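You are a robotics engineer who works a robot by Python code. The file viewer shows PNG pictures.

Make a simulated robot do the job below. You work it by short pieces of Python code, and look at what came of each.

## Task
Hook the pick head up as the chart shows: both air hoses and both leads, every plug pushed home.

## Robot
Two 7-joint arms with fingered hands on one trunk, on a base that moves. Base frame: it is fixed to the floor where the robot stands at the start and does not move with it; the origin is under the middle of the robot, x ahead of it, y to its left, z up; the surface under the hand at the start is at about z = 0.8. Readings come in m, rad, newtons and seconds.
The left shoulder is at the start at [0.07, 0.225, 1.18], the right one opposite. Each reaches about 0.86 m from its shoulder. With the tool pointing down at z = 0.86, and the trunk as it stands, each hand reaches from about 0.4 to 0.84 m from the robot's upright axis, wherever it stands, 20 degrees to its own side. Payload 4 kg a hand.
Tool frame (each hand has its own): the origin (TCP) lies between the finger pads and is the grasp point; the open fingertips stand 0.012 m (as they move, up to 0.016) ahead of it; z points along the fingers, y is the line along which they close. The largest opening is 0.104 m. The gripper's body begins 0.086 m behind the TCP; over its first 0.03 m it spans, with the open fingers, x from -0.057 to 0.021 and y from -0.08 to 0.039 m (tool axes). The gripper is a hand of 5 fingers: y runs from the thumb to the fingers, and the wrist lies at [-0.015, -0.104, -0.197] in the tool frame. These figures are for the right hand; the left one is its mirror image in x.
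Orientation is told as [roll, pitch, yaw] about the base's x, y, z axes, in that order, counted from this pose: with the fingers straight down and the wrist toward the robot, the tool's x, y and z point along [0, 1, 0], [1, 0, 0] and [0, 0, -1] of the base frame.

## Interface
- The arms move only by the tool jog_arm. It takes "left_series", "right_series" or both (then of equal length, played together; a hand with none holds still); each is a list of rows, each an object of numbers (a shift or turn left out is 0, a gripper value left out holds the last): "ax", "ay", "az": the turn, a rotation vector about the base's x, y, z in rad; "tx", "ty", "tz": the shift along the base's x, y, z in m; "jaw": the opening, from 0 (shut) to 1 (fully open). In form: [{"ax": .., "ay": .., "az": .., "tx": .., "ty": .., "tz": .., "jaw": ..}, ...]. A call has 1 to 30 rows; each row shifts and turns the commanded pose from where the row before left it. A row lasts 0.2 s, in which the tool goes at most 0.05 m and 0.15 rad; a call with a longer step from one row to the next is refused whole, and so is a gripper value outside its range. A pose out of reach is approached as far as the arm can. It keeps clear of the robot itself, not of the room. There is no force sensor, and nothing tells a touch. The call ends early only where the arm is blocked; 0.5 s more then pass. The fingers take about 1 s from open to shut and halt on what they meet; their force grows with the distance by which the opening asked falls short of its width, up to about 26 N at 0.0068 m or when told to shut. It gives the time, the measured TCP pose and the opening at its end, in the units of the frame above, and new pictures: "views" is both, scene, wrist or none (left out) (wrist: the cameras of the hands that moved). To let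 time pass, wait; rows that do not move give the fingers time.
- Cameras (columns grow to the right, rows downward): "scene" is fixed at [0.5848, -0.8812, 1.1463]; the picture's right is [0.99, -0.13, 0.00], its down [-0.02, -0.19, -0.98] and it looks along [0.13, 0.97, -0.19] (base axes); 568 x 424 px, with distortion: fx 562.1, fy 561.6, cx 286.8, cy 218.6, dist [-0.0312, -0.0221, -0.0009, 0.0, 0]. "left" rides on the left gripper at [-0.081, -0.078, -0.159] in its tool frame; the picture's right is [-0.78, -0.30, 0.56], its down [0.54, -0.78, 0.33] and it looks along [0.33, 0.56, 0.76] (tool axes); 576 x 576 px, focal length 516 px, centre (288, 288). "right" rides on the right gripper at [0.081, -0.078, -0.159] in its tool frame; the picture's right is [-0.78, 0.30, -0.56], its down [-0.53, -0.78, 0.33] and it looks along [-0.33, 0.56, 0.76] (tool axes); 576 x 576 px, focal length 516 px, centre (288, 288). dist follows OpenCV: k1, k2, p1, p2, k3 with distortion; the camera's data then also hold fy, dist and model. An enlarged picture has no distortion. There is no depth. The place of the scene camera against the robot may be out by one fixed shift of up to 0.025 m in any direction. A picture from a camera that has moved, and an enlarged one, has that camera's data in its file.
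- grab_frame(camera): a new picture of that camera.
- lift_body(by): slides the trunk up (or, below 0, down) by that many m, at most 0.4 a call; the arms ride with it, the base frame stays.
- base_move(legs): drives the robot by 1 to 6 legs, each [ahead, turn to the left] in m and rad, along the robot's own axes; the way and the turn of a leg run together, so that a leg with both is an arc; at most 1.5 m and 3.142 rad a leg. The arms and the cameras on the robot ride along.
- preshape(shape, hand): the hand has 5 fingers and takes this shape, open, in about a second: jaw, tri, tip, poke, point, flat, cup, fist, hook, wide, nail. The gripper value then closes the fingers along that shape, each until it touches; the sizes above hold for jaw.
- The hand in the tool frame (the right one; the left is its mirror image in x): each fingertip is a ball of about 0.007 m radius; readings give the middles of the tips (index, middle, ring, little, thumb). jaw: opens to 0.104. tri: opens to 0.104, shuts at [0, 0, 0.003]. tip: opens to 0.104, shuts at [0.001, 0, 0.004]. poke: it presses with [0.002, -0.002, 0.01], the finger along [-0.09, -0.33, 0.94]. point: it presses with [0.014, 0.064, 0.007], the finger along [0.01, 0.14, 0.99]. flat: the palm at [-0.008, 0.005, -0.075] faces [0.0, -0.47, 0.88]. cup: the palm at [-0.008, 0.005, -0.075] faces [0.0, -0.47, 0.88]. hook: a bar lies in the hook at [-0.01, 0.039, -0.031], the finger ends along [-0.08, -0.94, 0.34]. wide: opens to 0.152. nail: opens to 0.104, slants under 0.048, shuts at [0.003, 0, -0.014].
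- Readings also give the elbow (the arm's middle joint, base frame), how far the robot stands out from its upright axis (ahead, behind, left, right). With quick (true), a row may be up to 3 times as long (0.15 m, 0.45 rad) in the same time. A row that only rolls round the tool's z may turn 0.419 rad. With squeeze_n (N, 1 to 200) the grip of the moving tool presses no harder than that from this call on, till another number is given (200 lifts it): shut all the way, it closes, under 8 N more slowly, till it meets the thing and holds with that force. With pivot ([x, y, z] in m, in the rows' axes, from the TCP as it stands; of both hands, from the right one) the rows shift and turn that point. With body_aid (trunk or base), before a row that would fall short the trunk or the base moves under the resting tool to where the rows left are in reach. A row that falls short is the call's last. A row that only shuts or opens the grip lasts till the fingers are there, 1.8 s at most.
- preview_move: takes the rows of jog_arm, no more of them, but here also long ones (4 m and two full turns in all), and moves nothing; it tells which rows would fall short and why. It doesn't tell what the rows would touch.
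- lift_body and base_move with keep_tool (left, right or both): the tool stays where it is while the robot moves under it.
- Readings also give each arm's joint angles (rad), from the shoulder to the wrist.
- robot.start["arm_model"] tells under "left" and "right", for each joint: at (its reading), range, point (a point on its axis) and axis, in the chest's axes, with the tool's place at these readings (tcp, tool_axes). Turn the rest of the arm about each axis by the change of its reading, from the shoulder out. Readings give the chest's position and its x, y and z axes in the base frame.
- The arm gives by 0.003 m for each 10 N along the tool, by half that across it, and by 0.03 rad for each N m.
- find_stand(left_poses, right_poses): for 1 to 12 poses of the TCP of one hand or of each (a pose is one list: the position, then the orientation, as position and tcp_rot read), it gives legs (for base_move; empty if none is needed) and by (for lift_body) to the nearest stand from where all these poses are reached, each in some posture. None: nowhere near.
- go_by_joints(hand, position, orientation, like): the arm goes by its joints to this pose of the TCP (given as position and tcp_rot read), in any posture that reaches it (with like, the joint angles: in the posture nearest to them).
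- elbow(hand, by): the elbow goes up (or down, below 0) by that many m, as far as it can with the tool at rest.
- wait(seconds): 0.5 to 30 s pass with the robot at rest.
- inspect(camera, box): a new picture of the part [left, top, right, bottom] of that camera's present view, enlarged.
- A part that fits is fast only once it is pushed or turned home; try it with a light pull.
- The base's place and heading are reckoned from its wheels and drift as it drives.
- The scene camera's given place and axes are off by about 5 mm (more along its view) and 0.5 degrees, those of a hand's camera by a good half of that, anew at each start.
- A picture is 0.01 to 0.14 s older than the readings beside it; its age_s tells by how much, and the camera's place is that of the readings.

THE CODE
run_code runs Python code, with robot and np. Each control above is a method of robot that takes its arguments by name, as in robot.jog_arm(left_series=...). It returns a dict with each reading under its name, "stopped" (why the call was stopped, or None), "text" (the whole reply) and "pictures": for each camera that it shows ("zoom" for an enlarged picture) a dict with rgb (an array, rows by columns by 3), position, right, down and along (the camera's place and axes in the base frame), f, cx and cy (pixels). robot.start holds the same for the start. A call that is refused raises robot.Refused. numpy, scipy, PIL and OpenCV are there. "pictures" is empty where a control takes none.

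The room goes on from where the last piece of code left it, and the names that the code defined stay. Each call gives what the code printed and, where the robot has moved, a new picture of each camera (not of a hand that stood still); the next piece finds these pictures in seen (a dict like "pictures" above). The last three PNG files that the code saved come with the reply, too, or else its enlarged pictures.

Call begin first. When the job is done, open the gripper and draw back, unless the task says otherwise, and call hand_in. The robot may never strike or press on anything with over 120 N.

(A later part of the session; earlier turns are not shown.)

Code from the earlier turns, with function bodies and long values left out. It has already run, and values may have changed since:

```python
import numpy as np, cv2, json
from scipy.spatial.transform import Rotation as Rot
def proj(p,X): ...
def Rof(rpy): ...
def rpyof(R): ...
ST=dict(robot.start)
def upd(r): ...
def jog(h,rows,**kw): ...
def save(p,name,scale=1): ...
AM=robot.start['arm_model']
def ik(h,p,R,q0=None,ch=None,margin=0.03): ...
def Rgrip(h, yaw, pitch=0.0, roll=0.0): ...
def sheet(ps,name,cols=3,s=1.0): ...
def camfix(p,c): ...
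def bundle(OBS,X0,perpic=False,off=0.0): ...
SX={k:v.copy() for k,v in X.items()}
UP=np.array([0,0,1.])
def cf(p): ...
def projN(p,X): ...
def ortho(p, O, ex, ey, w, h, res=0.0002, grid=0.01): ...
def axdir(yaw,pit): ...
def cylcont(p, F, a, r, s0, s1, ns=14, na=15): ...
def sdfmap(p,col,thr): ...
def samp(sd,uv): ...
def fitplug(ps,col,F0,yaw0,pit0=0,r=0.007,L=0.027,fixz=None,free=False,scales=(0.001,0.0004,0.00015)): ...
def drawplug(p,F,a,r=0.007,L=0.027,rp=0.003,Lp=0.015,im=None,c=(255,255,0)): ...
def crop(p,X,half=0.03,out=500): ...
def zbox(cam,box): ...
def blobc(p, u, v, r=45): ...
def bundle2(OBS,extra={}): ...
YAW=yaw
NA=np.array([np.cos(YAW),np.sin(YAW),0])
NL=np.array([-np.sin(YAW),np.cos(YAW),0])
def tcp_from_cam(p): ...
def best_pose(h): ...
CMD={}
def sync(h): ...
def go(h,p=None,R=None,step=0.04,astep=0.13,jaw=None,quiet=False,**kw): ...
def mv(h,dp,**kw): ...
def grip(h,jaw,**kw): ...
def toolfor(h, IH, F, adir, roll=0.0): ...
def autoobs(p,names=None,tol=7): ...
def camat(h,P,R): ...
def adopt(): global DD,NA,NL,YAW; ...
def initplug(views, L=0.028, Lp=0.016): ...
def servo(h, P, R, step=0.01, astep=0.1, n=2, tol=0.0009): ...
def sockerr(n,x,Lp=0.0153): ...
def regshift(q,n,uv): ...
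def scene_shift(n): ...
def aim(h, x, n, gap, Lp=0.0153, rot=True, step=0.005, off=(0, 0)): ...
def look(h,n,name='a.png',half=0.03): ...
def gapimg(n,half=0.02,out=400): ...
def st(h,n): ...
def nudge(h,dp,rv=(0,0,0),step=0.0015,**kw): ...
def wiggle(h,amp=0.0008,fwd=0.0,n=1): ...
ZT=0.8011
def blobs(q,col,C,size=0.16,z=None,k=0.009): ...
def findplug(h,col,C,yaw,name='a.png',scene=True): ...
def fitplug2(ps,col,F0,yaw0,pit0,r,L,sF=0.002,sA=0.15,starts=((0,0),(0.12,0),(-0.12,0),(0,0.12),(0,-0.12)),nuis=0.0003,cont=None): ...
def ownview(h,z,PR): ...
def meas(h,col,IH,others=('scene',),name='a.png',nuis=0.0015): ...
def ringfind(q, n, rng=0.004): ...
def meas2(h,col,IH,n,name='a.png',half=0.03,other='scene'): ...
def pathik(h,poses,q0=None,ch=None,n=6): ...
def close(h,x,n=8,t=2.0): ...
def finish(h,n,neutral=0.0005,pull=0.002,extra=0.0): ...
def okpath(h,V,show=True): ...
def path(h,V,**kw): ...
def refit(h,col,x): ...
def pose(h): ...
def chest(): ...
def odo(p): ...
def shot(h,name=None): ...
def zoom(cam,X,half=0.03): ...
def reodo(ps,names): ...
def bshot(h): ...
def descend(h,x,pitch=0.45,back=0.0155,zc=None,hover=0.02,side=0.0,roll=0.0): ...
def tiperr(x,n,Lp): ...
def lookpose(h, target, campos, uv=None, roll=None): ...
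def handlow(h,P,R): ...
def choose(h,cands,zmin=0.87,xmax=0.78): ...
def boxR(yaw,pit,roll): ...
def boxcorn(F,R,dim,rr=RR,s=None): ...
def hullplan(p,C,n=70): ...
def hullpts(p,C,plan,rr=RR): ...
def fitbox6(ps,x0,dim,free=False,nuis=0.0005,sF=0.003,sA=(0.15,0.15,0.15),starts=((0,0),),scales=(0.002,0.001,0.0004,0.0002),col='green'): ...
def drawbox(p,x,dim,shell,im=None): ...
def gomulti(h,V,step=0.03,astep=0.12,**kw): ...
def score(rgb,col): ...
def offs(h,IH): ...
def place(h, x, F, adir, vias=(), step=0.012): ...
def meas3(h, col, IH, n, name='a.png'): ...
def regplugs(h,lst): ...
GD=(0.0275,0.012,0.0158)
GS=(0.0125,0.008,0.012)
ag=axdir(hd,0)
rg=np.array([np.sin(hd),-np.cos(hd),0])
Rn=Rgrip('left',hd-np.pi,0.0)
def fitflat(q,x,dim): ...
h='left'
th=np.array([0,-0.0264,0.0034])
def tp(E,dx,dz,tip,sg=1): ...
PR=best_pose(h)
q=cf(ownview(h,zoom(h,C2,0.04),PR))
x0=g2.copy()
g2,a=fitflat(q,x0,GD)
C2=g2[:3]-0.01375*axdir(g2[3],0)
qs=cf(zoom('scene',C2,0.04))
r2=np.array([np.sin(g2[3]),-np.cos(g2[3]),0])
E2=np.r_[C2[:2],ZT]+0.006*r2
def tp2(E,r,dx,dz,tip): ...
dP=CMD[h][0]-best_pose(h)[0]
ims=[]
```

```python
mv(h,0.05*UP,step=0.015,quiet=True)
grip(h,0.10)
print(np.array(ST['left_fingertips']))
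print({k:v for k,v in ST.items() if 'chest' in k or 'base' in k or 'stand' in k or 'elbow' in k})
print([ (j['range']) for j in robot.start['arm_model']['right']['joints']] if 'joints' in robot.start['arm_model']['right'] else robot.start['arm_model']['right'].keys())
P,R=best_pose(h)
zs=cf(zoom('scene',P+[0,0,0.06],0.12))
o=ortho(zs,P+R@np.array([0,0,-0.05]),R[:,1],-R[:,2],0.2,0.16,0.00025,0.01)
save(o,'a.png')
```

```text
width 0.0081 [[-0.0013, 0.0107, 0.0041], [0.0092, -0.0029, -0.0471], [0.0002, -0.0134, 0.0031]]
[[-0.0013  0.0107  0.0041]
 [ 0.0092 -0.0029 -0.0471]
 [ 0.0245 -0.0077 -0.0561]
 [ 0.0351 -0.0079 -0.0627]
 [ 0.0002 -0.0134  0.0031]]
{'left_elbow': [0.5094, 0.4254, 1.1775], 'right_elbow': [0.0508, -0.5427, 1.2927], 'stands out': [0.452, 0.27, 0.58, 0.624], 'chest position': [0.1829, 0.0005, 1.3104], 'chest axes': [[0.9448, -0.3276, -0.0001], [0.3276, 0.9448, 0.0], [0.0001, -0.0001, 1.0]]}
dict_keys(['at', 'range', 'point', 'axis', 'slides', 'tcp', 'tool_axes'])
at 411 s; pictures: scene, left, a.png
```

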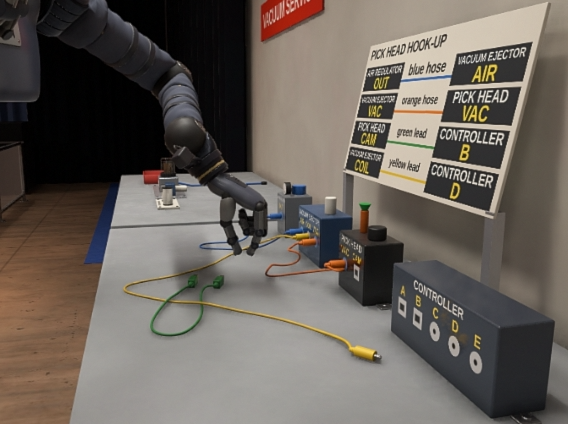

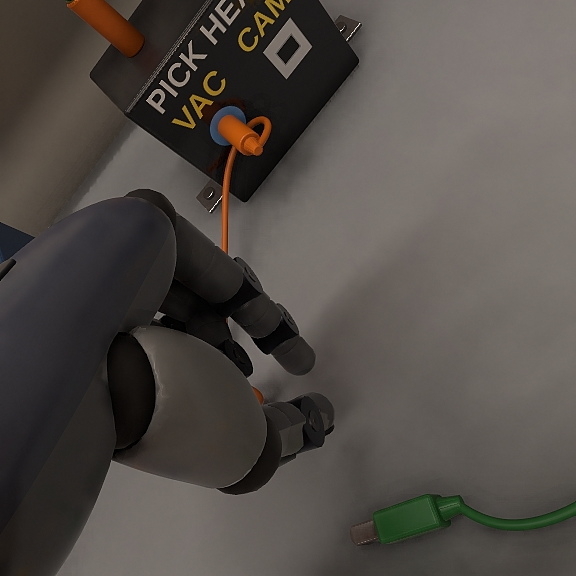

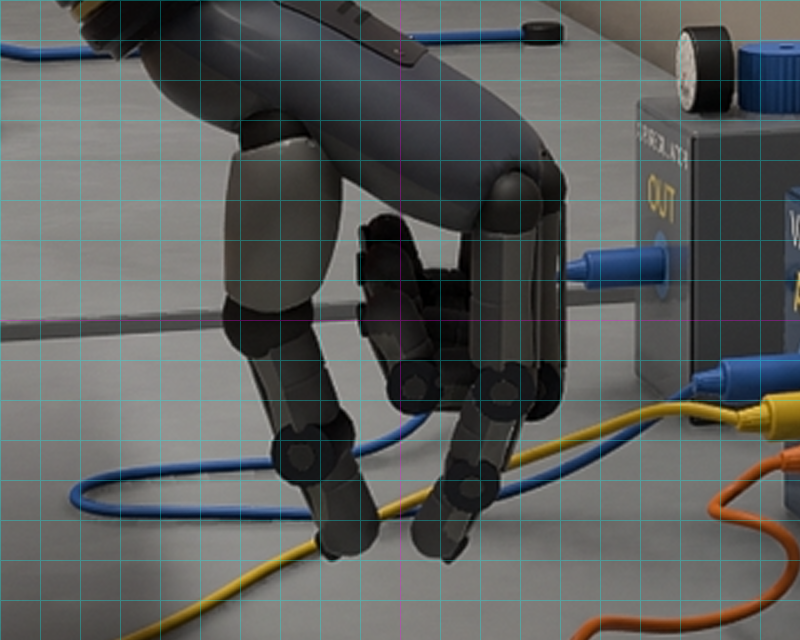

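```python
PR=best_pose(h)
q=cf(ownview(h,zoom(h,SX['CAM'],0.02),PR))
o1=ortho(q,SX['CAM'],-NL,UP,0.04,0.04,0.00008,0.005)
o2=ortho(cf(zoom('scene',SX['B'],0.03)),SX['B'],-NL,UP,0.04,0.04,0.00008,0.005)
sheet([o1,o2],'a.png',cols=2)
print(np.array(AM['right']['range']).round(2).tolist())
def chs(bx,by,hd,z): return np.array([bx,by,z]),Rot.from_euler('z',hd).as_matrix()
def ikbest(h,P,R,ch,n=6,seed=0):
    rs=np.random.RandomState(seed);rg_=np.array(AM[h]['range']);best=None
    for k in range(n):
        q0=np.array(AM[h]['at'])+(rs.randn(7)*0.5 if k else 0)
        for m in (0.3,0.15,0.03):
            q,e,el=ik(h,P,R,q0=q0,ch=ch,margin=m)
            if e<1e-3 and el[2]>0.92:
                if best is None or m>best[0]: best=(m,q,el)
                break
        if best and best[0]==0.3: break
    return best
for hd in (0.0,0.35,0.7):
  for z in (1.2,1.31):
    ch=chs(0.183,0,hd,z)
    for nm,P,R in [('pick',np.array([0.6,0.115,0.806]),Rgrip('right',1.3,0.6,0)),('CAM',SX['CAM']-0.016*NA,Rgrip('right',YAW,0.6,np.pi/2)),('B',SX['B']-0.016*NA,Rgrip('right',YAW,0.6,np.pi/2))]:
        b=ikbest('right',P,R,ch)
        print(hd,z,nm,None if b is None else (b[0],b[1].round(2).tolist(),b[2].round(2).tolist()))
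for hd in (-0.33,0.0):
  for z in (1.2,1.31):
    b=ikbest('left',SX['B']-0.016*NA,Rgrip('left',YAW,0.6,-np.pi/2),chs(0.183,0,hd,z))
    print('left',hd,z,None if b is None else (b[0],b[1].round(2).tolist(),b[2].round(2).tolist()))
```

```text
[[-1.15, 2.97], [-0.4, 2.57], [-2.57, 2.57], [0.03, 2.51], [-2.86, 2.86], [-2.01, 2.01], [-3.0, 3.0]]
0.0 1.2 pick (0.03, [1.5, -0.09, -2.35, 1.9, -2.83, 1.26, -0.06], [0.58, -0.18, 1.16])
0.0 1.2 CAM (0.3, [0.55, 0.25, -0.59, 1.34, -2.06, 0.96, -0.76], [0.44, -0.3, 0.93])
0.0 1.2 B (0.3, [0.64, 0.59, -0.54, 1.11, -1.53, 1.06, -1.22], [0.43, -0.4, 0.99])
0.0 1.31 pick None
0.0 1.31 CAM (0.3, [0.55, 0.18, -0.67, 0.97, -1.83, 0.74, -1.13], [0.44, -0.27, 1.04])
0.0 1.31 B (0.3, [0.66, 0.39, -0.47, 0.63, -1.5, 1.04, -1.63], [0.46, -0.34, 1.08])
0.35 1.2 pick (0.03, [1.57, 0.12, -2.52, 2.12, -2.83, 1.45, 0.24], [0.64, -0.1, 1.18])
0.35 1.2 CAM (0.3, [0.2, 0.59, -0.27, 1.67, -2.03, 0.89, -0.61], [0.46, -0.33, 0.93])
0.35 1.2 B (0.3, [0.37, 1.28, -0.84, 1.39, -0.67, 0.61, -1.5], [0.48, -0.46, 1.1])
0.35 1.31 pick None
0.35 1.31 CAM (0.3, [0.23, 0.57, -0.47, 1.34, -1.8, 0.61, -0.93], [0.46, -0.32, 1.04])
0.35 1.31 B (0.3, [0.18, 0.86, -0.37, 1.03, -1.08, 0.83, -1.59], [0.46, -0.4, 1.1])
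0.7 1.2 pick None
0.7 1.2 CAM (0.3, [0.78, 1.51, -1.58, 1.86, -1.22, -0.13, -0.63], [0.61, -0.36, 1.17])
0.7 1.2 B (0.3, [1.33, 1.77, -2.27, 1.48, 0.33, 0.62, -2.29], [0.55, -0.41, 1.2])
0.7 1.31 pick None
0.7 1.31 CAM (0.3, [0.52, 1.25, -1.49, 1.54, -1.73, -0.27, -0.2], [0.63, -0.32, 1.21])
0.7 1.31 B (0.3, [-0.5, 0.8, 0.39, 1.13, -1.03, 0.89, -1.68], [0.47, -0.37, 1.1])
left -0.33 1.2 (0.3, [1.01, 0.42, -1.48, 1.37, 0.38, -0.58, -2.23], [0.61, 0.22, 1.04])
left -0.33 1.31 (0.3, [0.42, -0.1, -0.26, 1.0, 0.39, -0.55, 2.67], [0.45, 0.1, 1.02])
left 0.0 1.2 (0.3, [1.1, -0.07, -1.62, 0.93, 0.73, -0.41, -2.59], [0.54, 0.18, 1.05])
left 0.0 1.31 None
at 411 s; pictures: a.png
```

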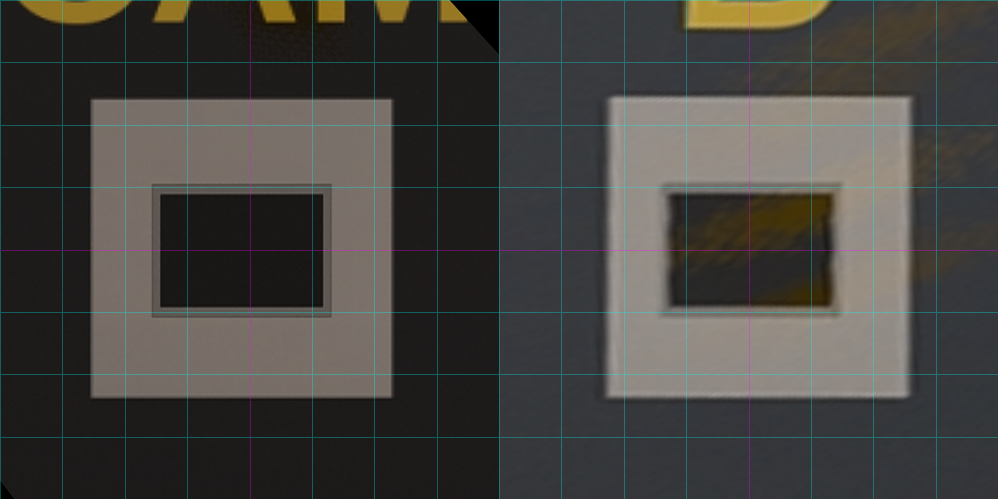

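```python
import time
t0=time.time()
qseed=np.array([1.0,0.3,-1.5,1.9,-2.2,1.0,-0.2])
def marg(h,P,R,ch,q0):
    for m in (0.4,0.25,0.12,0.04):
        q,e,el=ik(h,P,R,q0=q0,ch=ch,margin=m)
        if e<1e-3 and el[2]>0.92: return m
    return 0
for hd in (-0.33,0.0,0.35):
  for z in (1.15,1.3):
    ch=chs(0.183,0,hd,z)
    print(hd,z,[[marg('right',np.array([0.6,0.115,0.806]),Rgrip('right',yw,p,0),ch,qseed) for p in (0.0,0.3,0.55)] for yw in (1.3,0.9,0.5,0.1)])
print(time.time()-t0)
```

```text
-0.33 1.15 [[0, 0.12, 0.12], [0, 0.04, 0.04], [0, 0, 0], [0, 0, 0]]
-0.33 1.3 [[0, 0.04, 0], [0, 0, 0], [0, 0, 0], [0, 0, 0]]
0.0 1.15 [[0.25, 0.25, 0.12], [0.12, 0.25, 0.25], [0.04, 0.12, 0.12], [0, 0, 0]]
0.0 1.3 [[0.12, 0.12, 0], [0.12, 0.12, 0.12], [0.04, 0.12, 0.12], [0, 0, 0]]
0.35 1.15 [[0.4, 0.25, 0.12], [0.4, 0.25, 0.25], [0.25, 0.25, 0.25], [0.25, 0.25, 0.12]]
0.35 1.3 [[0.4, 0.12, 0], [0.4, 0.25, 0.12], [0.25, 0.25, 0.25], [0.25, 0.25, 0.12]]
31.93021297454834
at 411 s; pictures: none, as the robot has not moved
```

```python
h='left'
print(path(h,[(CMD[h][0]+np.array([0,0,0.08]),CMD[h][1]),(np.array([0.60,0.17,1.10]),CMD[h][1])],quiet=True))
print(pose('left')[0],pose('right')[0])
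r=upd(robot.preshape(shape='tip',hand='right'))
r=upd(robot.base_move(legs=[[0,0.68]]));print(r['text'][:600])
r=upd(robot.lift_body(by=-0.10))
sync('left');sync('right')
print(chest(),pose('left')[0],pose('right')[0],ST['right_joint angles'],ST['left_joint angles'])
```

```text
left hand would fall short: row 2, 3 (row 2: joint 4 at its end (1 is at the shoulder); short by 0.022 m and 0.0 rad; the last pose is in reach with the trunk moved by -0.2 m; with body_aid the robot looks for a place from which the rows are in reach)
False
[0.6529 0.104  0.8727] [ 0.4425 -0.4688  1.1788]
time_s: 414.4
left_position: [0.4813, 0.377, 0.8725]
left_tcp_rot: [0.002, 0.0, 0.481]
left_grip_width: 0.0082
left_shape: tip
left_fingertips: [[-0.0008, 0.012, 0.0043], [0.0092, -0.0029, -0.0471], [0.0245, -0.0077, -0.0561], [0.0351, -0.0079, -0.0627], [0.0001, -0.0132, 0.0026]]
left_joint angles: [0.621, 1.105, -1.398, 2.166, 0.14, -1.15, 1.525]
left_elbow: [0.1652, 0.5375, 1.1753]
right_position: [0.6793, -0.2003, 1.1779]
right_tcp_rot: [0.006, 0.004, 0.347]
right_grip_width: 0.097
right_shape: tip
right_fingertips: [[0.0013, 0.0569, 0.0025], [-0.0091, -0.0032, -0.0467], [-0.0255, -0.007, 
STOPPED: the arm was blocked; the commanded pose is now the measured one
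(array([0.184 , 0.0003, 1.2267]), array([[ 0.9378, -0.3471, -0.    ],
       [ 0.3471,  0.9378,  0.0005],
       [-0.0002, -0.0005,  1.    ]])) [0.4882 0.3771 0.8131] [ 0.6817 -0.1986  1.0908] [2.108, 1.702, -1.82, 2.377, -1.822, 1.318, -2.429] [0.648, 1.124, -1.361, 2.206, 0.192, -1.161, 1.496]
at 416 s; pictures: scene, right, left
```

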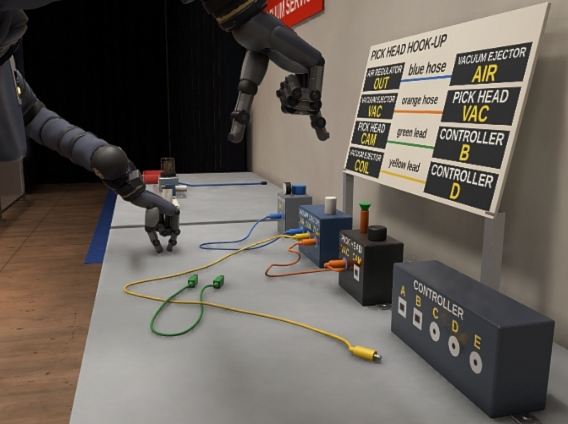

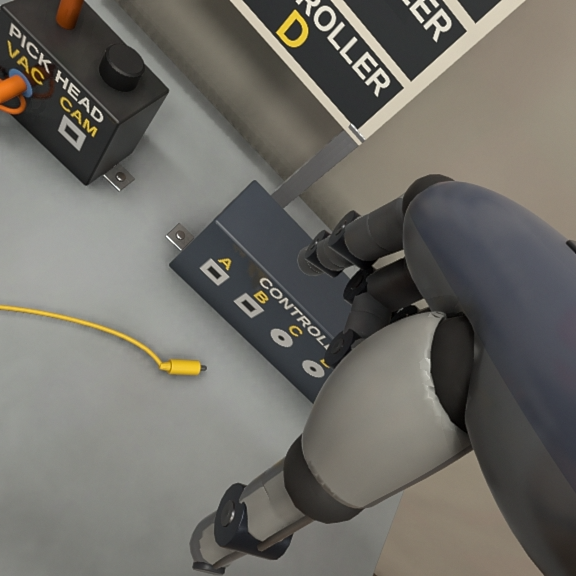

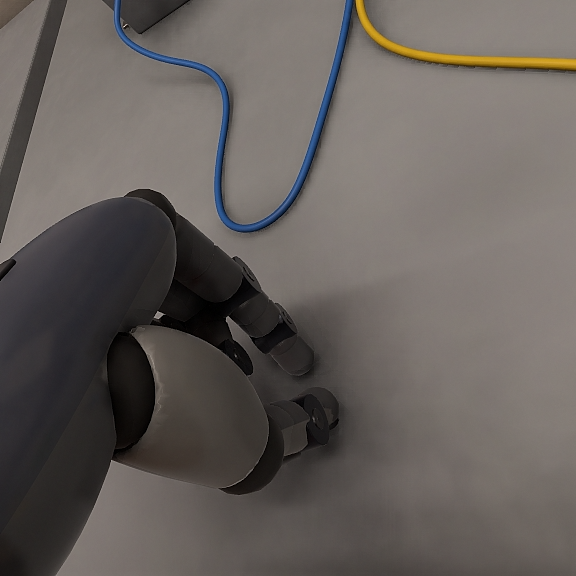

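```python
h='left'
print(r['text'][:1500])
r=jog(h,[{'tz':0.02}]*4);sync(h)
print(pose(h),ST['left_joint angles'],ST['left_fingertips'],chest()[0])
```

```text
time_s: 416.2
left_position: [0.4875, 0.3771, 0.8131]
left_tcp_rot: [-0.015, -0.01, 0.474]
left_grip_width: 0.0099
left_shape: tip
left_fingertips: [[-0.0009, 0.0099, 0.005], [0.0092, -0.0029, -0.0471], [0.0244, -0.007, -0.0545], [0.0351, -0.0079, -0.0627], [-0.0011, -0.0121, 0.0025]]
left_joint angles: [0.648, 1.124, -1.361, 2.206, 0.192, -1.161, 1.496]
left_elbow: [0.1644, 0.5406, 1.104]
right_position: [0.6799, -0.199, 1.0908]
right_tcp_rot: [0.006, 0.004, 0.347]
right_grip_width: 0.097
right_shape: tip
right_fingertips: [[0.0013, 0.0569, 0.0025], [-0.0091, -0.0032, -0.0467], [-0.0255, -0.007, -0.0543], [-0.0368, -0.0078, -0.0616], [-0.0004, -0.0602, 0.0004]]
right_joint angles: [2.108, 1.702, -1.82, 2.377, -1.822, 1.318, -2.429]
right_elbow: [0.4196, -0.5017, 1.2129]
trunk travel left (down, up): [-0.723, 0.217]
robot x, y, heading: [0.1855, -0.0007, 0.352]
stands out: [0.464, 0.27, 0.584, 0.623]
chest position: [0.1826, 0.0009, 1.2267]
chest axes: [[0.9385, 0.3452, -0.0002], [-0.3452, 0.9385, -0.0005], [0.0, 0.0005, 1.0]]
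stopped: the arm was blocked; the commanded pose is now the measured one
(array([0.4856, 0.3776, 0.8871]), array([[-0.4599,  0.8879,  0.0144],
       [ 0.8879,  0.46  , -0.0038],
       [-0.01  ,  0.011 , -0.9999]])) [0.747, 1.203, -1.265, 2.37, 0.384, -1.286, 1.421] [[-0.001, 0.0119, 0.0044], [0.0076, -0.0038, -0.0471], [0.0244, -0.007, -0.0545], [0.0351, -0.0079, -0.0627], [0.0, -0.0127, 0.0035]] [ 0.1842 -0.0005  1.2283]
at 420 s; pictures: scene, left
```

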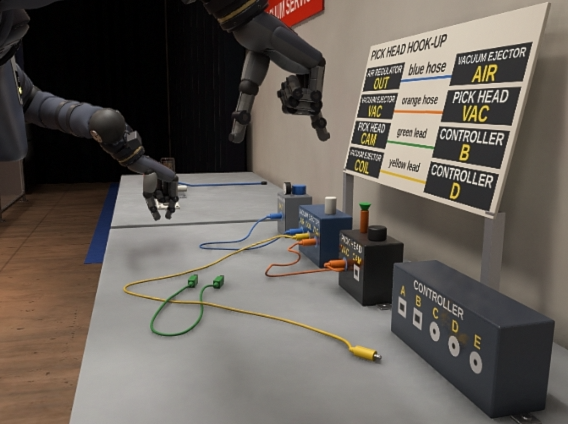

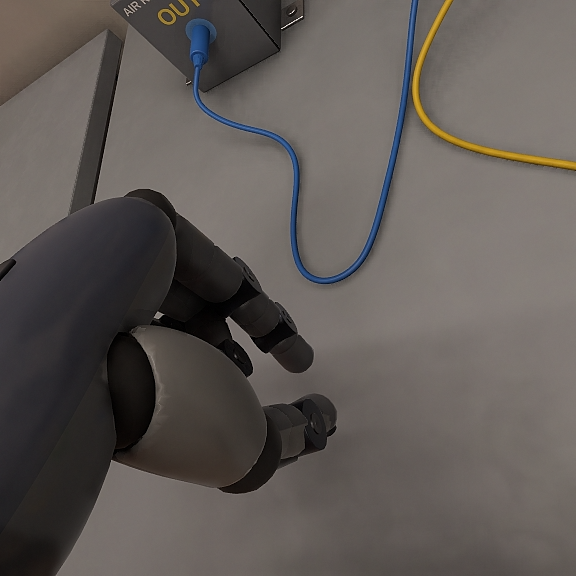

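```python
def must(h,V,**kw):
    assert okpath(h,V,False),'path refused'
    for P,R in V:
        r=go(h,P,R,quiet=True,**kw);assert not r.get('stopped')
h='left'
must(h,[(np.array([0.56,0.42,0.93]),CMD[h][1]),(np.array([0.60,0.43,1.03]),CMD[h][1])])
reodo([bshot('left'),bshot('right')],['OUT','AIR','COIL','VAC','PV','CAM','A','B','C','D'])
h='right'
Rp=Rgrip(h,1.29,0.5,0);Pp=np.array([0.607,0.135,0.88])
V=[(np.array([0.66,-0.08,1.0]),Rgrip(h,1.7,0.2,0)),(Pp,Rp),(Pp+[0,-0.02,-0.075],Rp)]
print(rpyof(CMD[h][1]),rpyof(Rp))
pathik(h,V);okpath(h,V)
```

```text
OUT [ 0.8 -1.9] 0.88
PV [3.  0.2] 0.86
CAM [2.5 0.1] 1.0
A [ 1.8 -0.5] 1.0
B [ 1.6 -0.5] 1.0
C [ 1.5 -0.6] 1.0
D [ 1.4 -0.7] 1.0
odo [-0.0019  0.0008  0.    ] rms 0.15256963812976465
[0.0052 0.0038 0.3486] [ 0.5     0.     -0.2808]
[ 0.66 -0.08  1.  ] [ 1.76  1.33 -1.95  2.48 -2.34  1.17 -1.52] 0.0016 [ 0.53 -0.45  1.24]
[0.607 0.135 0.88 ] [ 1.25  0.41 -1.93  2.14 -2.83  1.65 -0.43] 0.0023 [ 0.64 -0.19  1.12]
[0.607 0.115 0.805] [ 1.4   0.24 -2.36  2.02 -2.83  1.46 -0.04] 0.0 [ 0.65 -0.14  1.16]
every row is in reach
at 426 s; pictures: scene, left
```

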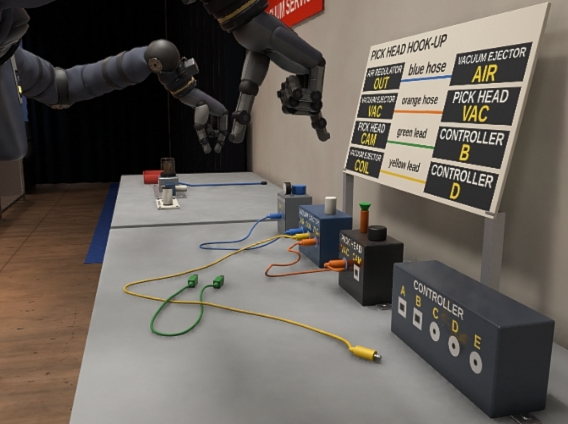

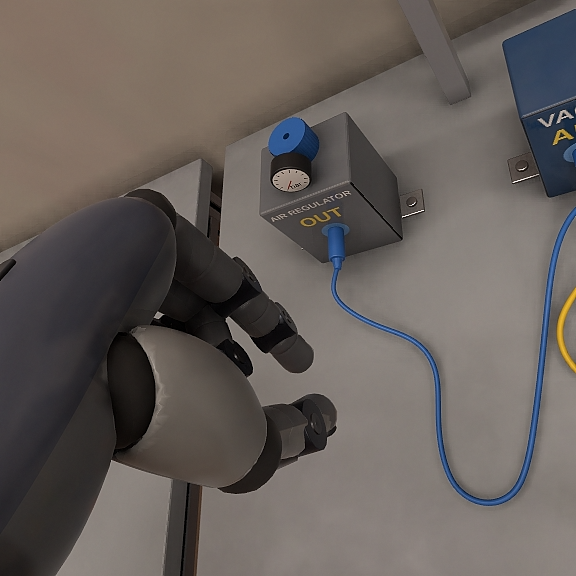

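```python
h='right'
grip(h,0.25)
must(h,[(np.array([0.68,-0.08,0.98]),Rgrip(h,1.7,0.2,0)),(np.array([0.603,0.115,0.855]),Rp)])
print(ST['right_joint angles'],ST['right_elbow'])
PR=best_pose(h)
q=cf(ownview(h,zoom(h,g2[:3]-0.012*axdir(g2[3],0),0.045),PR))
b=blobs(q,'green',g2[:2]-0.012*ag[:2],z=ZT+0.008);print(b[:2])
x0=np.r_[b[0][0]+0.014*axdir(1.3,0)[:2],0.809,1.3,0,0]
g2,a=fitflat(q,x0,GD);print(g2,a)
C2=g2[:3]-0.01375*axdir(g2[3],0)
qs=cf(zoom('scene',C2,0.04))
sheet([drawbox(crop(q,C2,0.035,500),g2,GD,GS),drawbox(crop(qs,C2,0.035,500),g2,GD,GS)],'a.png',cols=2)
```

```text
width 0.0246 [[0.0, 0.0203, 0.0045], [-0.0091, -0.0032, -0.0467], [0.0003, -0.0211, 0.0025]]
[1.299, 0.405, -2.084, 2.149, -2.864, 1.606, -0.302] [0.6452, -0.1915, 1.1361]
[]
Traceback (most recent call last):
  File "code123", line 9, in <module>
    x0=np.r_[b[0][0]+0.014*axdir(1.3,0)[:2],0.809,1.3,0,0]
             ~^^^
IndexError: list index out of range
at 435 s; pictures: scene, right, 1156_zoom.png
```

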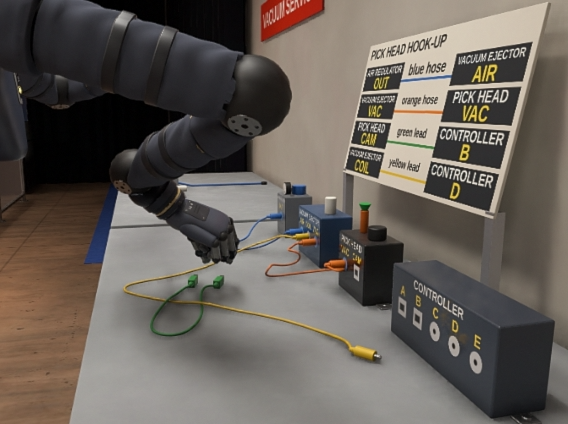

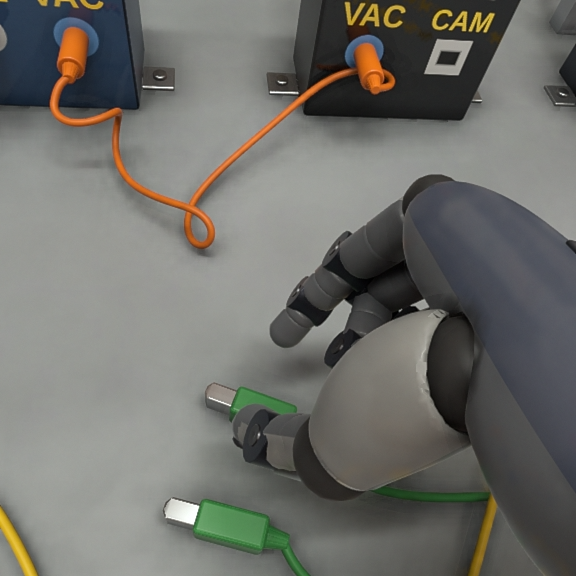

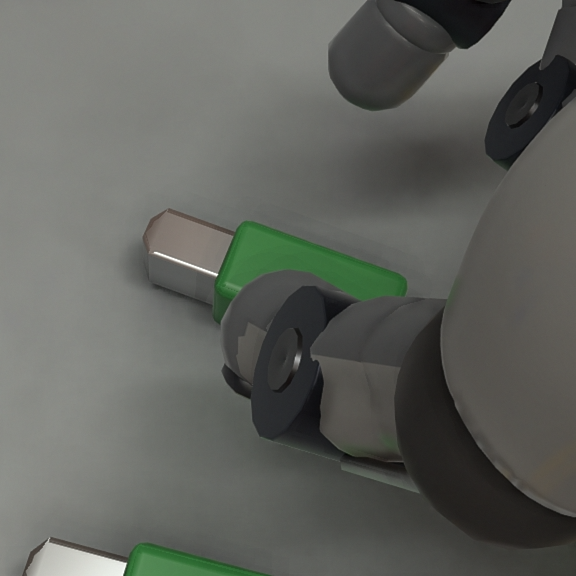

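```python
must(h,[(np.array([0.592,0.085,0.845]),Rp)])
PR=best_pose(h)
q=cf(ownview(h,zoom(h,np.array([0.60,0.12,0.809]),0.04),PR))
b=blobs(q,'green',np.array([0.60,0.12]),z=ZT+0.008);print(b[:2])
x0=np.r_[b[0][0]+0.014*axdir(1.3,0)[:2],0.809,1.3,0,0]
g2,a=fitflat(q,x0,GD);print(g2,a)
C2=g2[:3]-0.01375*axdir(g2[3],0)
qs=cf(zoom('scene',C2,0.04))
sheet([drawbox(crop(q,C2,0.035,500),g2,GD,GS),drawbox(crop(qs,C2,0.035,500),g2,GD,GS)],'a.png',cols=2)
```

```text
[(array([0.6046, 0.116 ]), np.float64(1.2169643738504123), 514.24)]
[0.6084 0.1296 0.809  1.2749 0.     0.    ] 0.8857142857142857
at 436 s; pictures: scene, right, a.png
```

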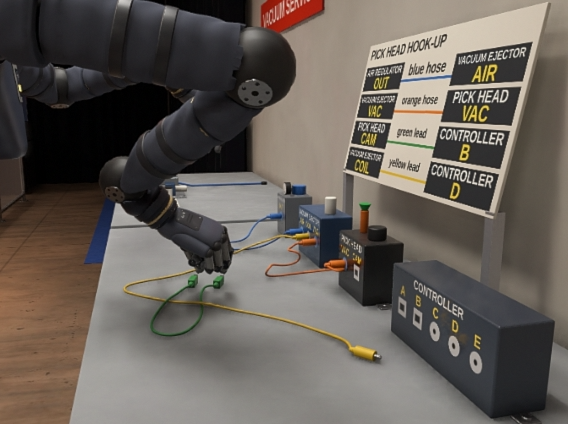

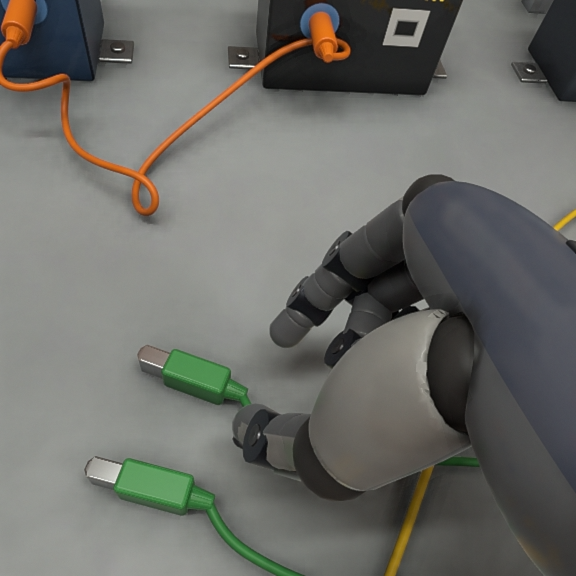

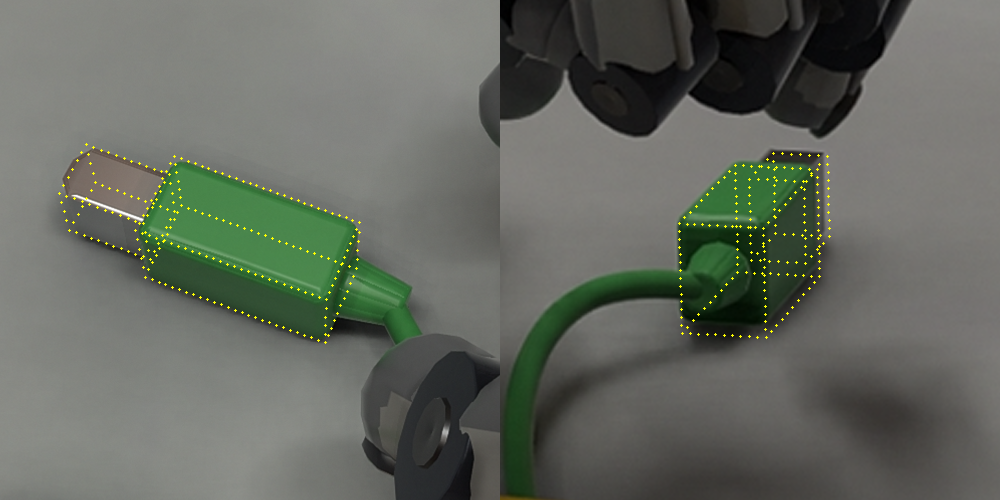

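```python
Cn,Pg,Rg=descend(h,g2,pitch=0.5,zc=ZT+0.0075)
print(ST['right_joint angles'])
z0=crop(cf(ownview(h,zoom(h,Cn,0.035),best_pose(h))),Cn,0.035,500)
IH=close(h,g2,n=8)
z1=crop(cf(ownview(h,zoom(h,Cn,0.035),best_pose(h))),Cn,0.035,500)
z2=crop(cf(zoom('scene',Cn,0.04)),Cn,0.035,500)
sheet([drawbox(z0,g2,GD,GS),drawbox(z1,g2,GD,GS),z2],'a.png',cols=3)
offs(h,IH);print(IH)
```

```text
right at [0.6035 0.1132 0.8318] err mm [-0.1 -0.  -0.1] [0.001 0.001 0.002]
down err [ 2.6 -0.9 -1.9]
[1.346, 0.29, -2.278, 2.04, -2.861, 1.515, -0.106]
width 0.0044 [[0.0009, 0.012, 0.005], [-0.0091, -0.0032, -0.0467], [0.0016, -0.0142, 0.0037]]
w 0.0056 [[0.0013, 0.0097, 0.0037], [0.0017, -0.013, 0.0035]]
pinch 13.6 mm behind the front, plug axis 0.7 mm below the fingertips
{'F': array([0.0125, 0.0023, 0.0109]), 'a': array([0.8761, 0.0007, 0.4822])}
at 441 s; pictures: scene, right, a.png
```

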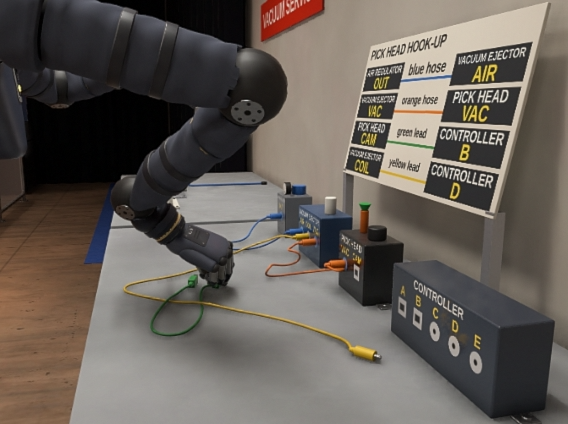

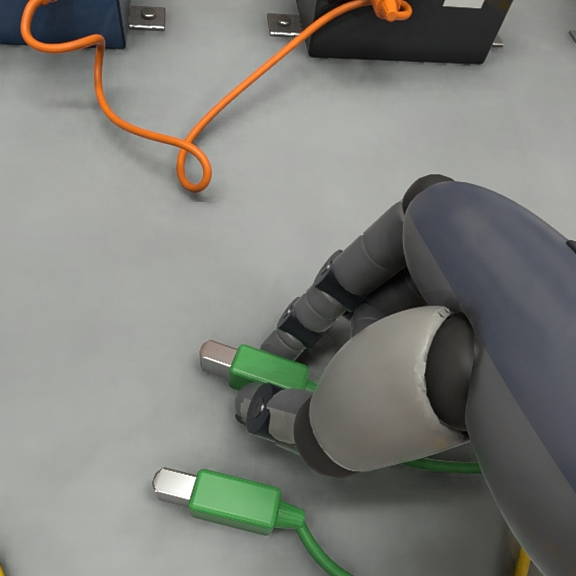

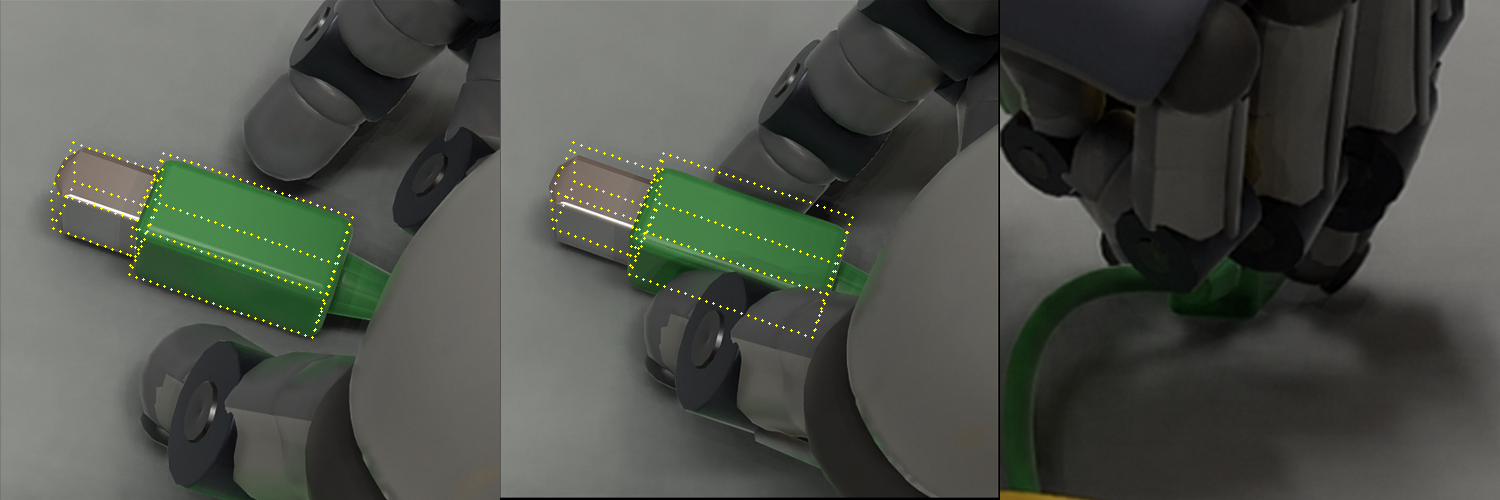

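```python
grip(h,0.0,squeeze_n=200)
must(h,[(CMD[h][0]+[0,0,0.035],CMD[h][1])],step=0.008)
def boxIH(x,P,R): return dict(F=R.T@(x[:3]-P),R=R.T@boxR(*x[3:6]),a=R.T@axdir(*x[3:5]))
def box6(IH,P,R):
    M=R@IH['R'];a=M[:,0];yw=np.arctan2(a[1],a[0]);pt=np.arcsin(a[2]);B=boxR(yw,pt,0)
    return np.r_[P+R@IH['F'],yw,pt,np.arctan2(M[:,1]@B[:,2],M[:,1]@B[:,1])]
IG=dict(F=IH['F']+[0,-0.0035,0],R=Rg.T@boxR(*g2[3:6]),a=IH['a'])
P,R=best_pose(h);x=box6(IG,P,R);Cn=x[:3]-0.012*axdir(*x[3:5])
qo=cf(ownview(h,zoom(h,Cn,0.035),(P,R)));qs=cf(zoom('scene',Cn,0.04))
sheet([drawbox(crop(q,Cn,0.035,600),x,GD,GS) for q in (qo,qs)],'a.png',cols=2)
print(x,ST['right_grip_width'],np.array(ST['right_fingertips'])[[0,4]])
```

```text
width 0.005 [[0.0014, 0.0089, 0.0036], [-0.0078, -0.0037, -0.0578], [0.0019, -0.0112, 0.0028]]
[ 0.6064  0.1299  0.843   1.2753  0.0002 -0.0008] 0.0053 [[ 0.0013  0.0093  0.0046]
 [ 0.0005 -0.0122  0.003 ]]
at 444 s; pictures: scene, right, a.png
```

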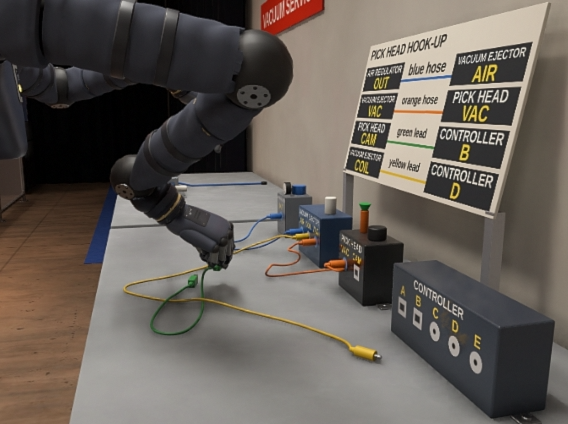

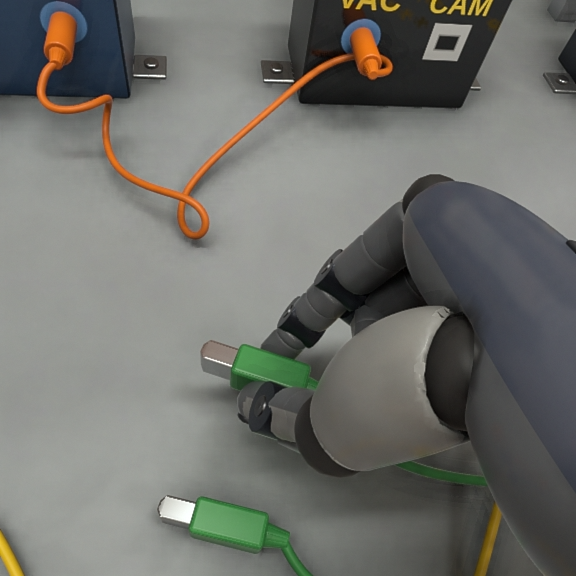

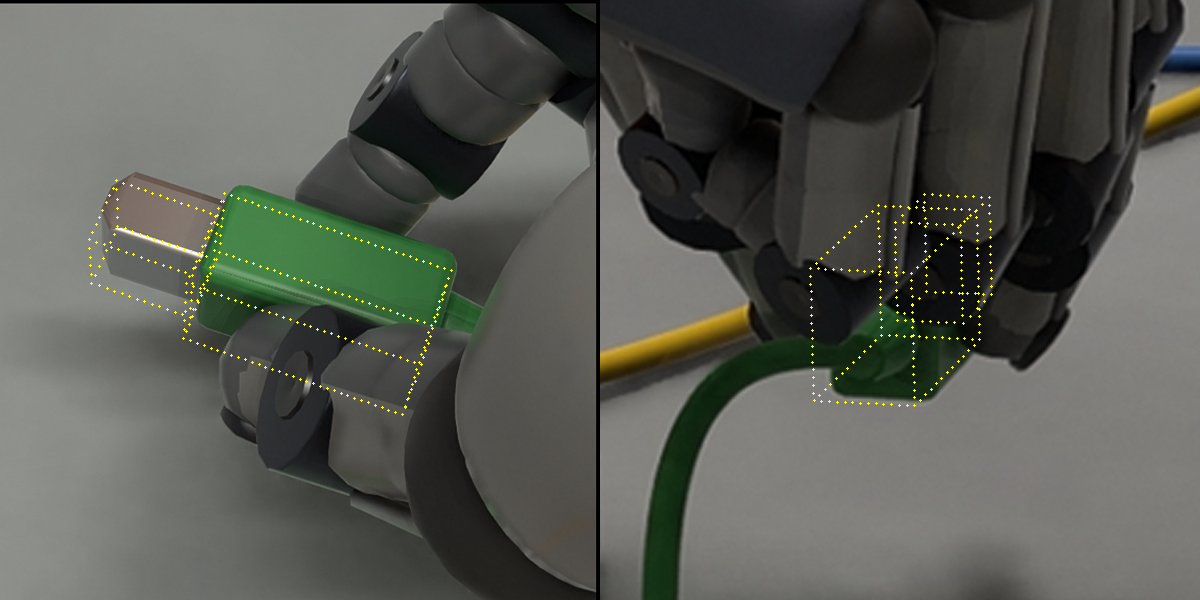

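```python
def toolbox(IG,F,yaw,roll,pit=0.0):
    Rw=boxR(yaw,pit,roll)@IG['R'].T
    return np.array(F)-Rw@IG['F'],Rw
V=[toolbox(IG,[0.64,0.08,0.885],0.95,0.3),toolbox(IG,[0.70,0.02,0.895],0.5,0.95),toolbox(IG,SX['CAM']-0.07*NA+0.03*UP,YAW,np.pi/2)]
V2=[toolbox(IG,SX['CAM']-0.03*NA,YAW,np.pi/2),toolbox(IG,SX['CAM']+0.008*NA,YAW,np.pi/2)]
pathik(h,V+V2);okpath(h,V+V2)
for cp in [SX['CAM']-0.13*NA+0.08*NL+0.16*UP,SX['CAM']-0.10*NA+0.12*NL+0.15*UP]:
    c=choose('left',lookpose('left',SX['CAM']-0.015*NA,cp,uv=(470,200)),zmin=0.9,xmax=0.8)
    for k in c[:4]: print(round(k[0],2),k[1],rpyof(k[2]),handlow('left',k[1],k[2]).min(0),handlow('left',k[1],k[2]).max(0))
    print()
print(CMD['left'][0],rpyof(CMD['left'][1]))
```

```text
[0.632 0.066 0.888] [ 1.5   0.6  -2.07  2.22 -2.51  1.41 -0.07] 0.0 [ 0.65 -0.25  1.2 ]
[0.687 0.009 0.896] [ 1.44  1.07 -1.96  2.12 -2.19  0.79 -0.06] 0.0 [ 0.59 -0.39  1.2 ]
[ 0.748 -0.003  0.88 ] [ 1.11  1.15 -1.82  1.85 -2.14  0.08  0.16] 0.0 [ 0.55 -0.41  1.16]
[0.788 0.002 0.85 ] [ 1.32  0.98 -2.14  1.64 -2.11 -0.12  0.25] 0.0 [ 0.59 -0.37  1.17]
[0.826 0.007 0.85 ] [ 1.45  0.86 -2.34  1.49 -2.15 -0.24  0.45] 0.0 [ 0.62 -0.33  1.19]
every row is in reach


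[0.5986 0.4277 1.0309] [-0.0102 -0.0107  0.4766]
at 444 s; pictures: scene
```

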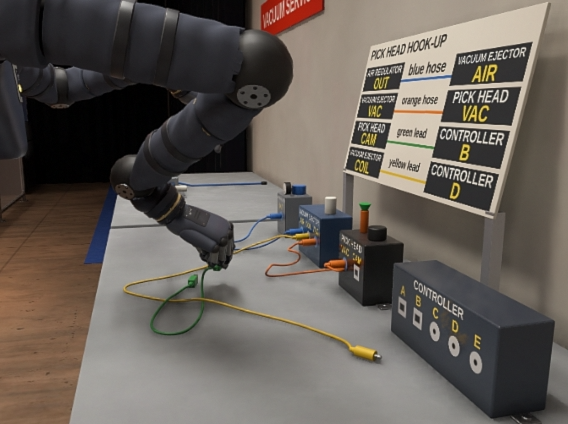

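```python
r=gomulti(h,V,step=0.015,astep=0.09);assert not r.get('stopped')
print(ST['right_joint angles'],ST['right_elbow'],ST['right_grip_width'])
for cp in [SX['CAM']-0.17*NA+0.14*NL+0.24*UP,SX['CAM']-0.14*NA+0.20*NL+0.22*UP]:
    c=choose('left',lookpose('left',SX['CAM']-0.015*NA,cp,uv=(470,200)),zmin=0.92,xmax=0.82)
    for k in c[:4]: print(round(k[0],2),k[1],rpyof(k[2]),handlow('left',k[1],k[2]).min(0),handlow('left',k[1],k[2]).max(0))
    print()
```

```text
[1.114, 1.145, -1.82, 1.854, -2.129, 0.08, 0.143] [0.5545, -0.4142, 1.1564] 0.0062
5.22 [ 0.6952 -0.0115  0.9633] [-0.2918  1.2708  2.1087] [ 0.5557 -0.0453  0.9219] [0.7083 0.1291 1.1172]
5.48 [0.7994 0.0305 1.0167] [ 0.8749  0.5116 -1.8722] [ 0.6477 -0.0522  0.9953] [0.8171 0.1285 1.1877]
5.68 [0.7855 0.0123 1.0158] [ 0.9208  0.6789 -2.0444] [ 0.6465 -0.0631  0.9884] [0.8067 0.1287 1.1832]

4.23 [0.6949 0.027  0.969 ] [0.2582 1.3898 2.5107] [0.5632 0.0138 0.9257] [0.7067 0.192  1.1063]
5.34 [0.711  0.0216 0.9845] [ 0.8974  1.2666 -2.9706] [0.567  0.0028 0.9386] [0.7285 0.192  1.124 ]
5.7 [0.789 0.047 1.016] [ 1.004   0.5202 -2.131 ] [ 0.6499 -0.018   0.9923] [0.8132 0.1916 1.1705]
at 449 s; pictures: scene, right
```

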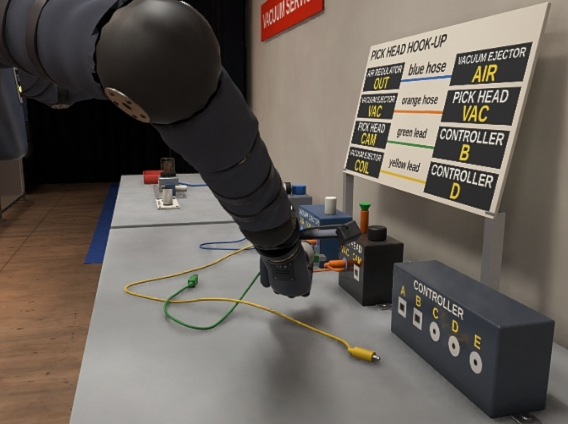

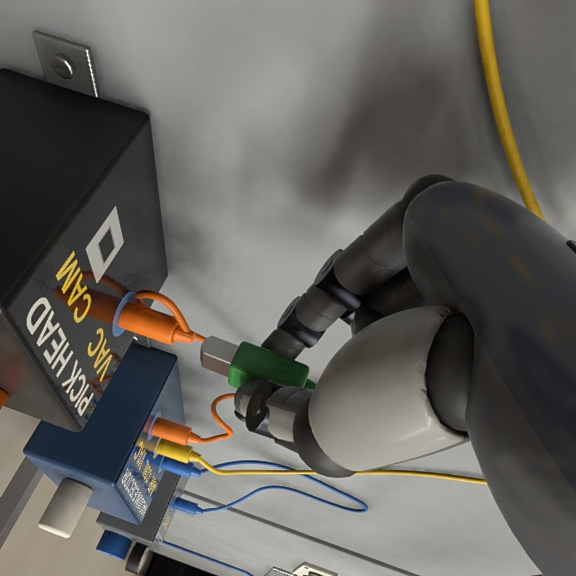

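```python
Rl=Rof([0,0,-0.45]);Pl=np.array([0.70,0.22,0.955])
cq=camat('left',Pl,Rl);print(proj(cq,SX['CAM']),proj(cq,SX['CAM']-0.06*NA),proj(cq,SX['B']))
must('left',[(np.array([0.66,0.30,1.0]),Rof([0,0,0.0])),(Pl,Rl)])
must(h,[toolbox(IG,SX['CAM']-0.035*NA+0.004*UP,YAW,np.pi/2)],step=0.012)
def views(n,x,half=0.035,other='left',hh='right'):
    mid=(x[:3]-0.014*axdir(*x[3:5])+SX[n])/2;hf=max(half,np.linalg.norm(mid-SX[n])+0.016)
    PR=best_pose(hh)
    qo=cf(ownview(hh,zoom(hh,mid,hf),PR));ql=cf(ownview(other,zoom(other,mid,hf),best_pose(other)))
    return PR,qo,ql,mid,hf
P,R=best_pose(h);x=box6(IG,P,R)
PR,qo,ql,mid,hf=views('CAM',x)
sheet([drawbox(crop(q,mid,hf,700),x,GD,GS) for q in (qo,ql)],'a.png',cols=2)
print(ringfind(qo,'CAM'),proj(qo,SX['CAM']),ringfind(ql,'CAM'),proj(ql,SX['CAM']))
```

```text
[439.5428  43.7264] [526.0085  49.4141] [ 595.8773 -230.8248]
(array([137.3697, 191.8669]), np.float64(1.0)) [125.5399 214.3435] (array([152.3484, 185.1075]), np.float64(1.0)) [141.729 178.781]
at 453 s; pictures: scene, right, left, a.png
```

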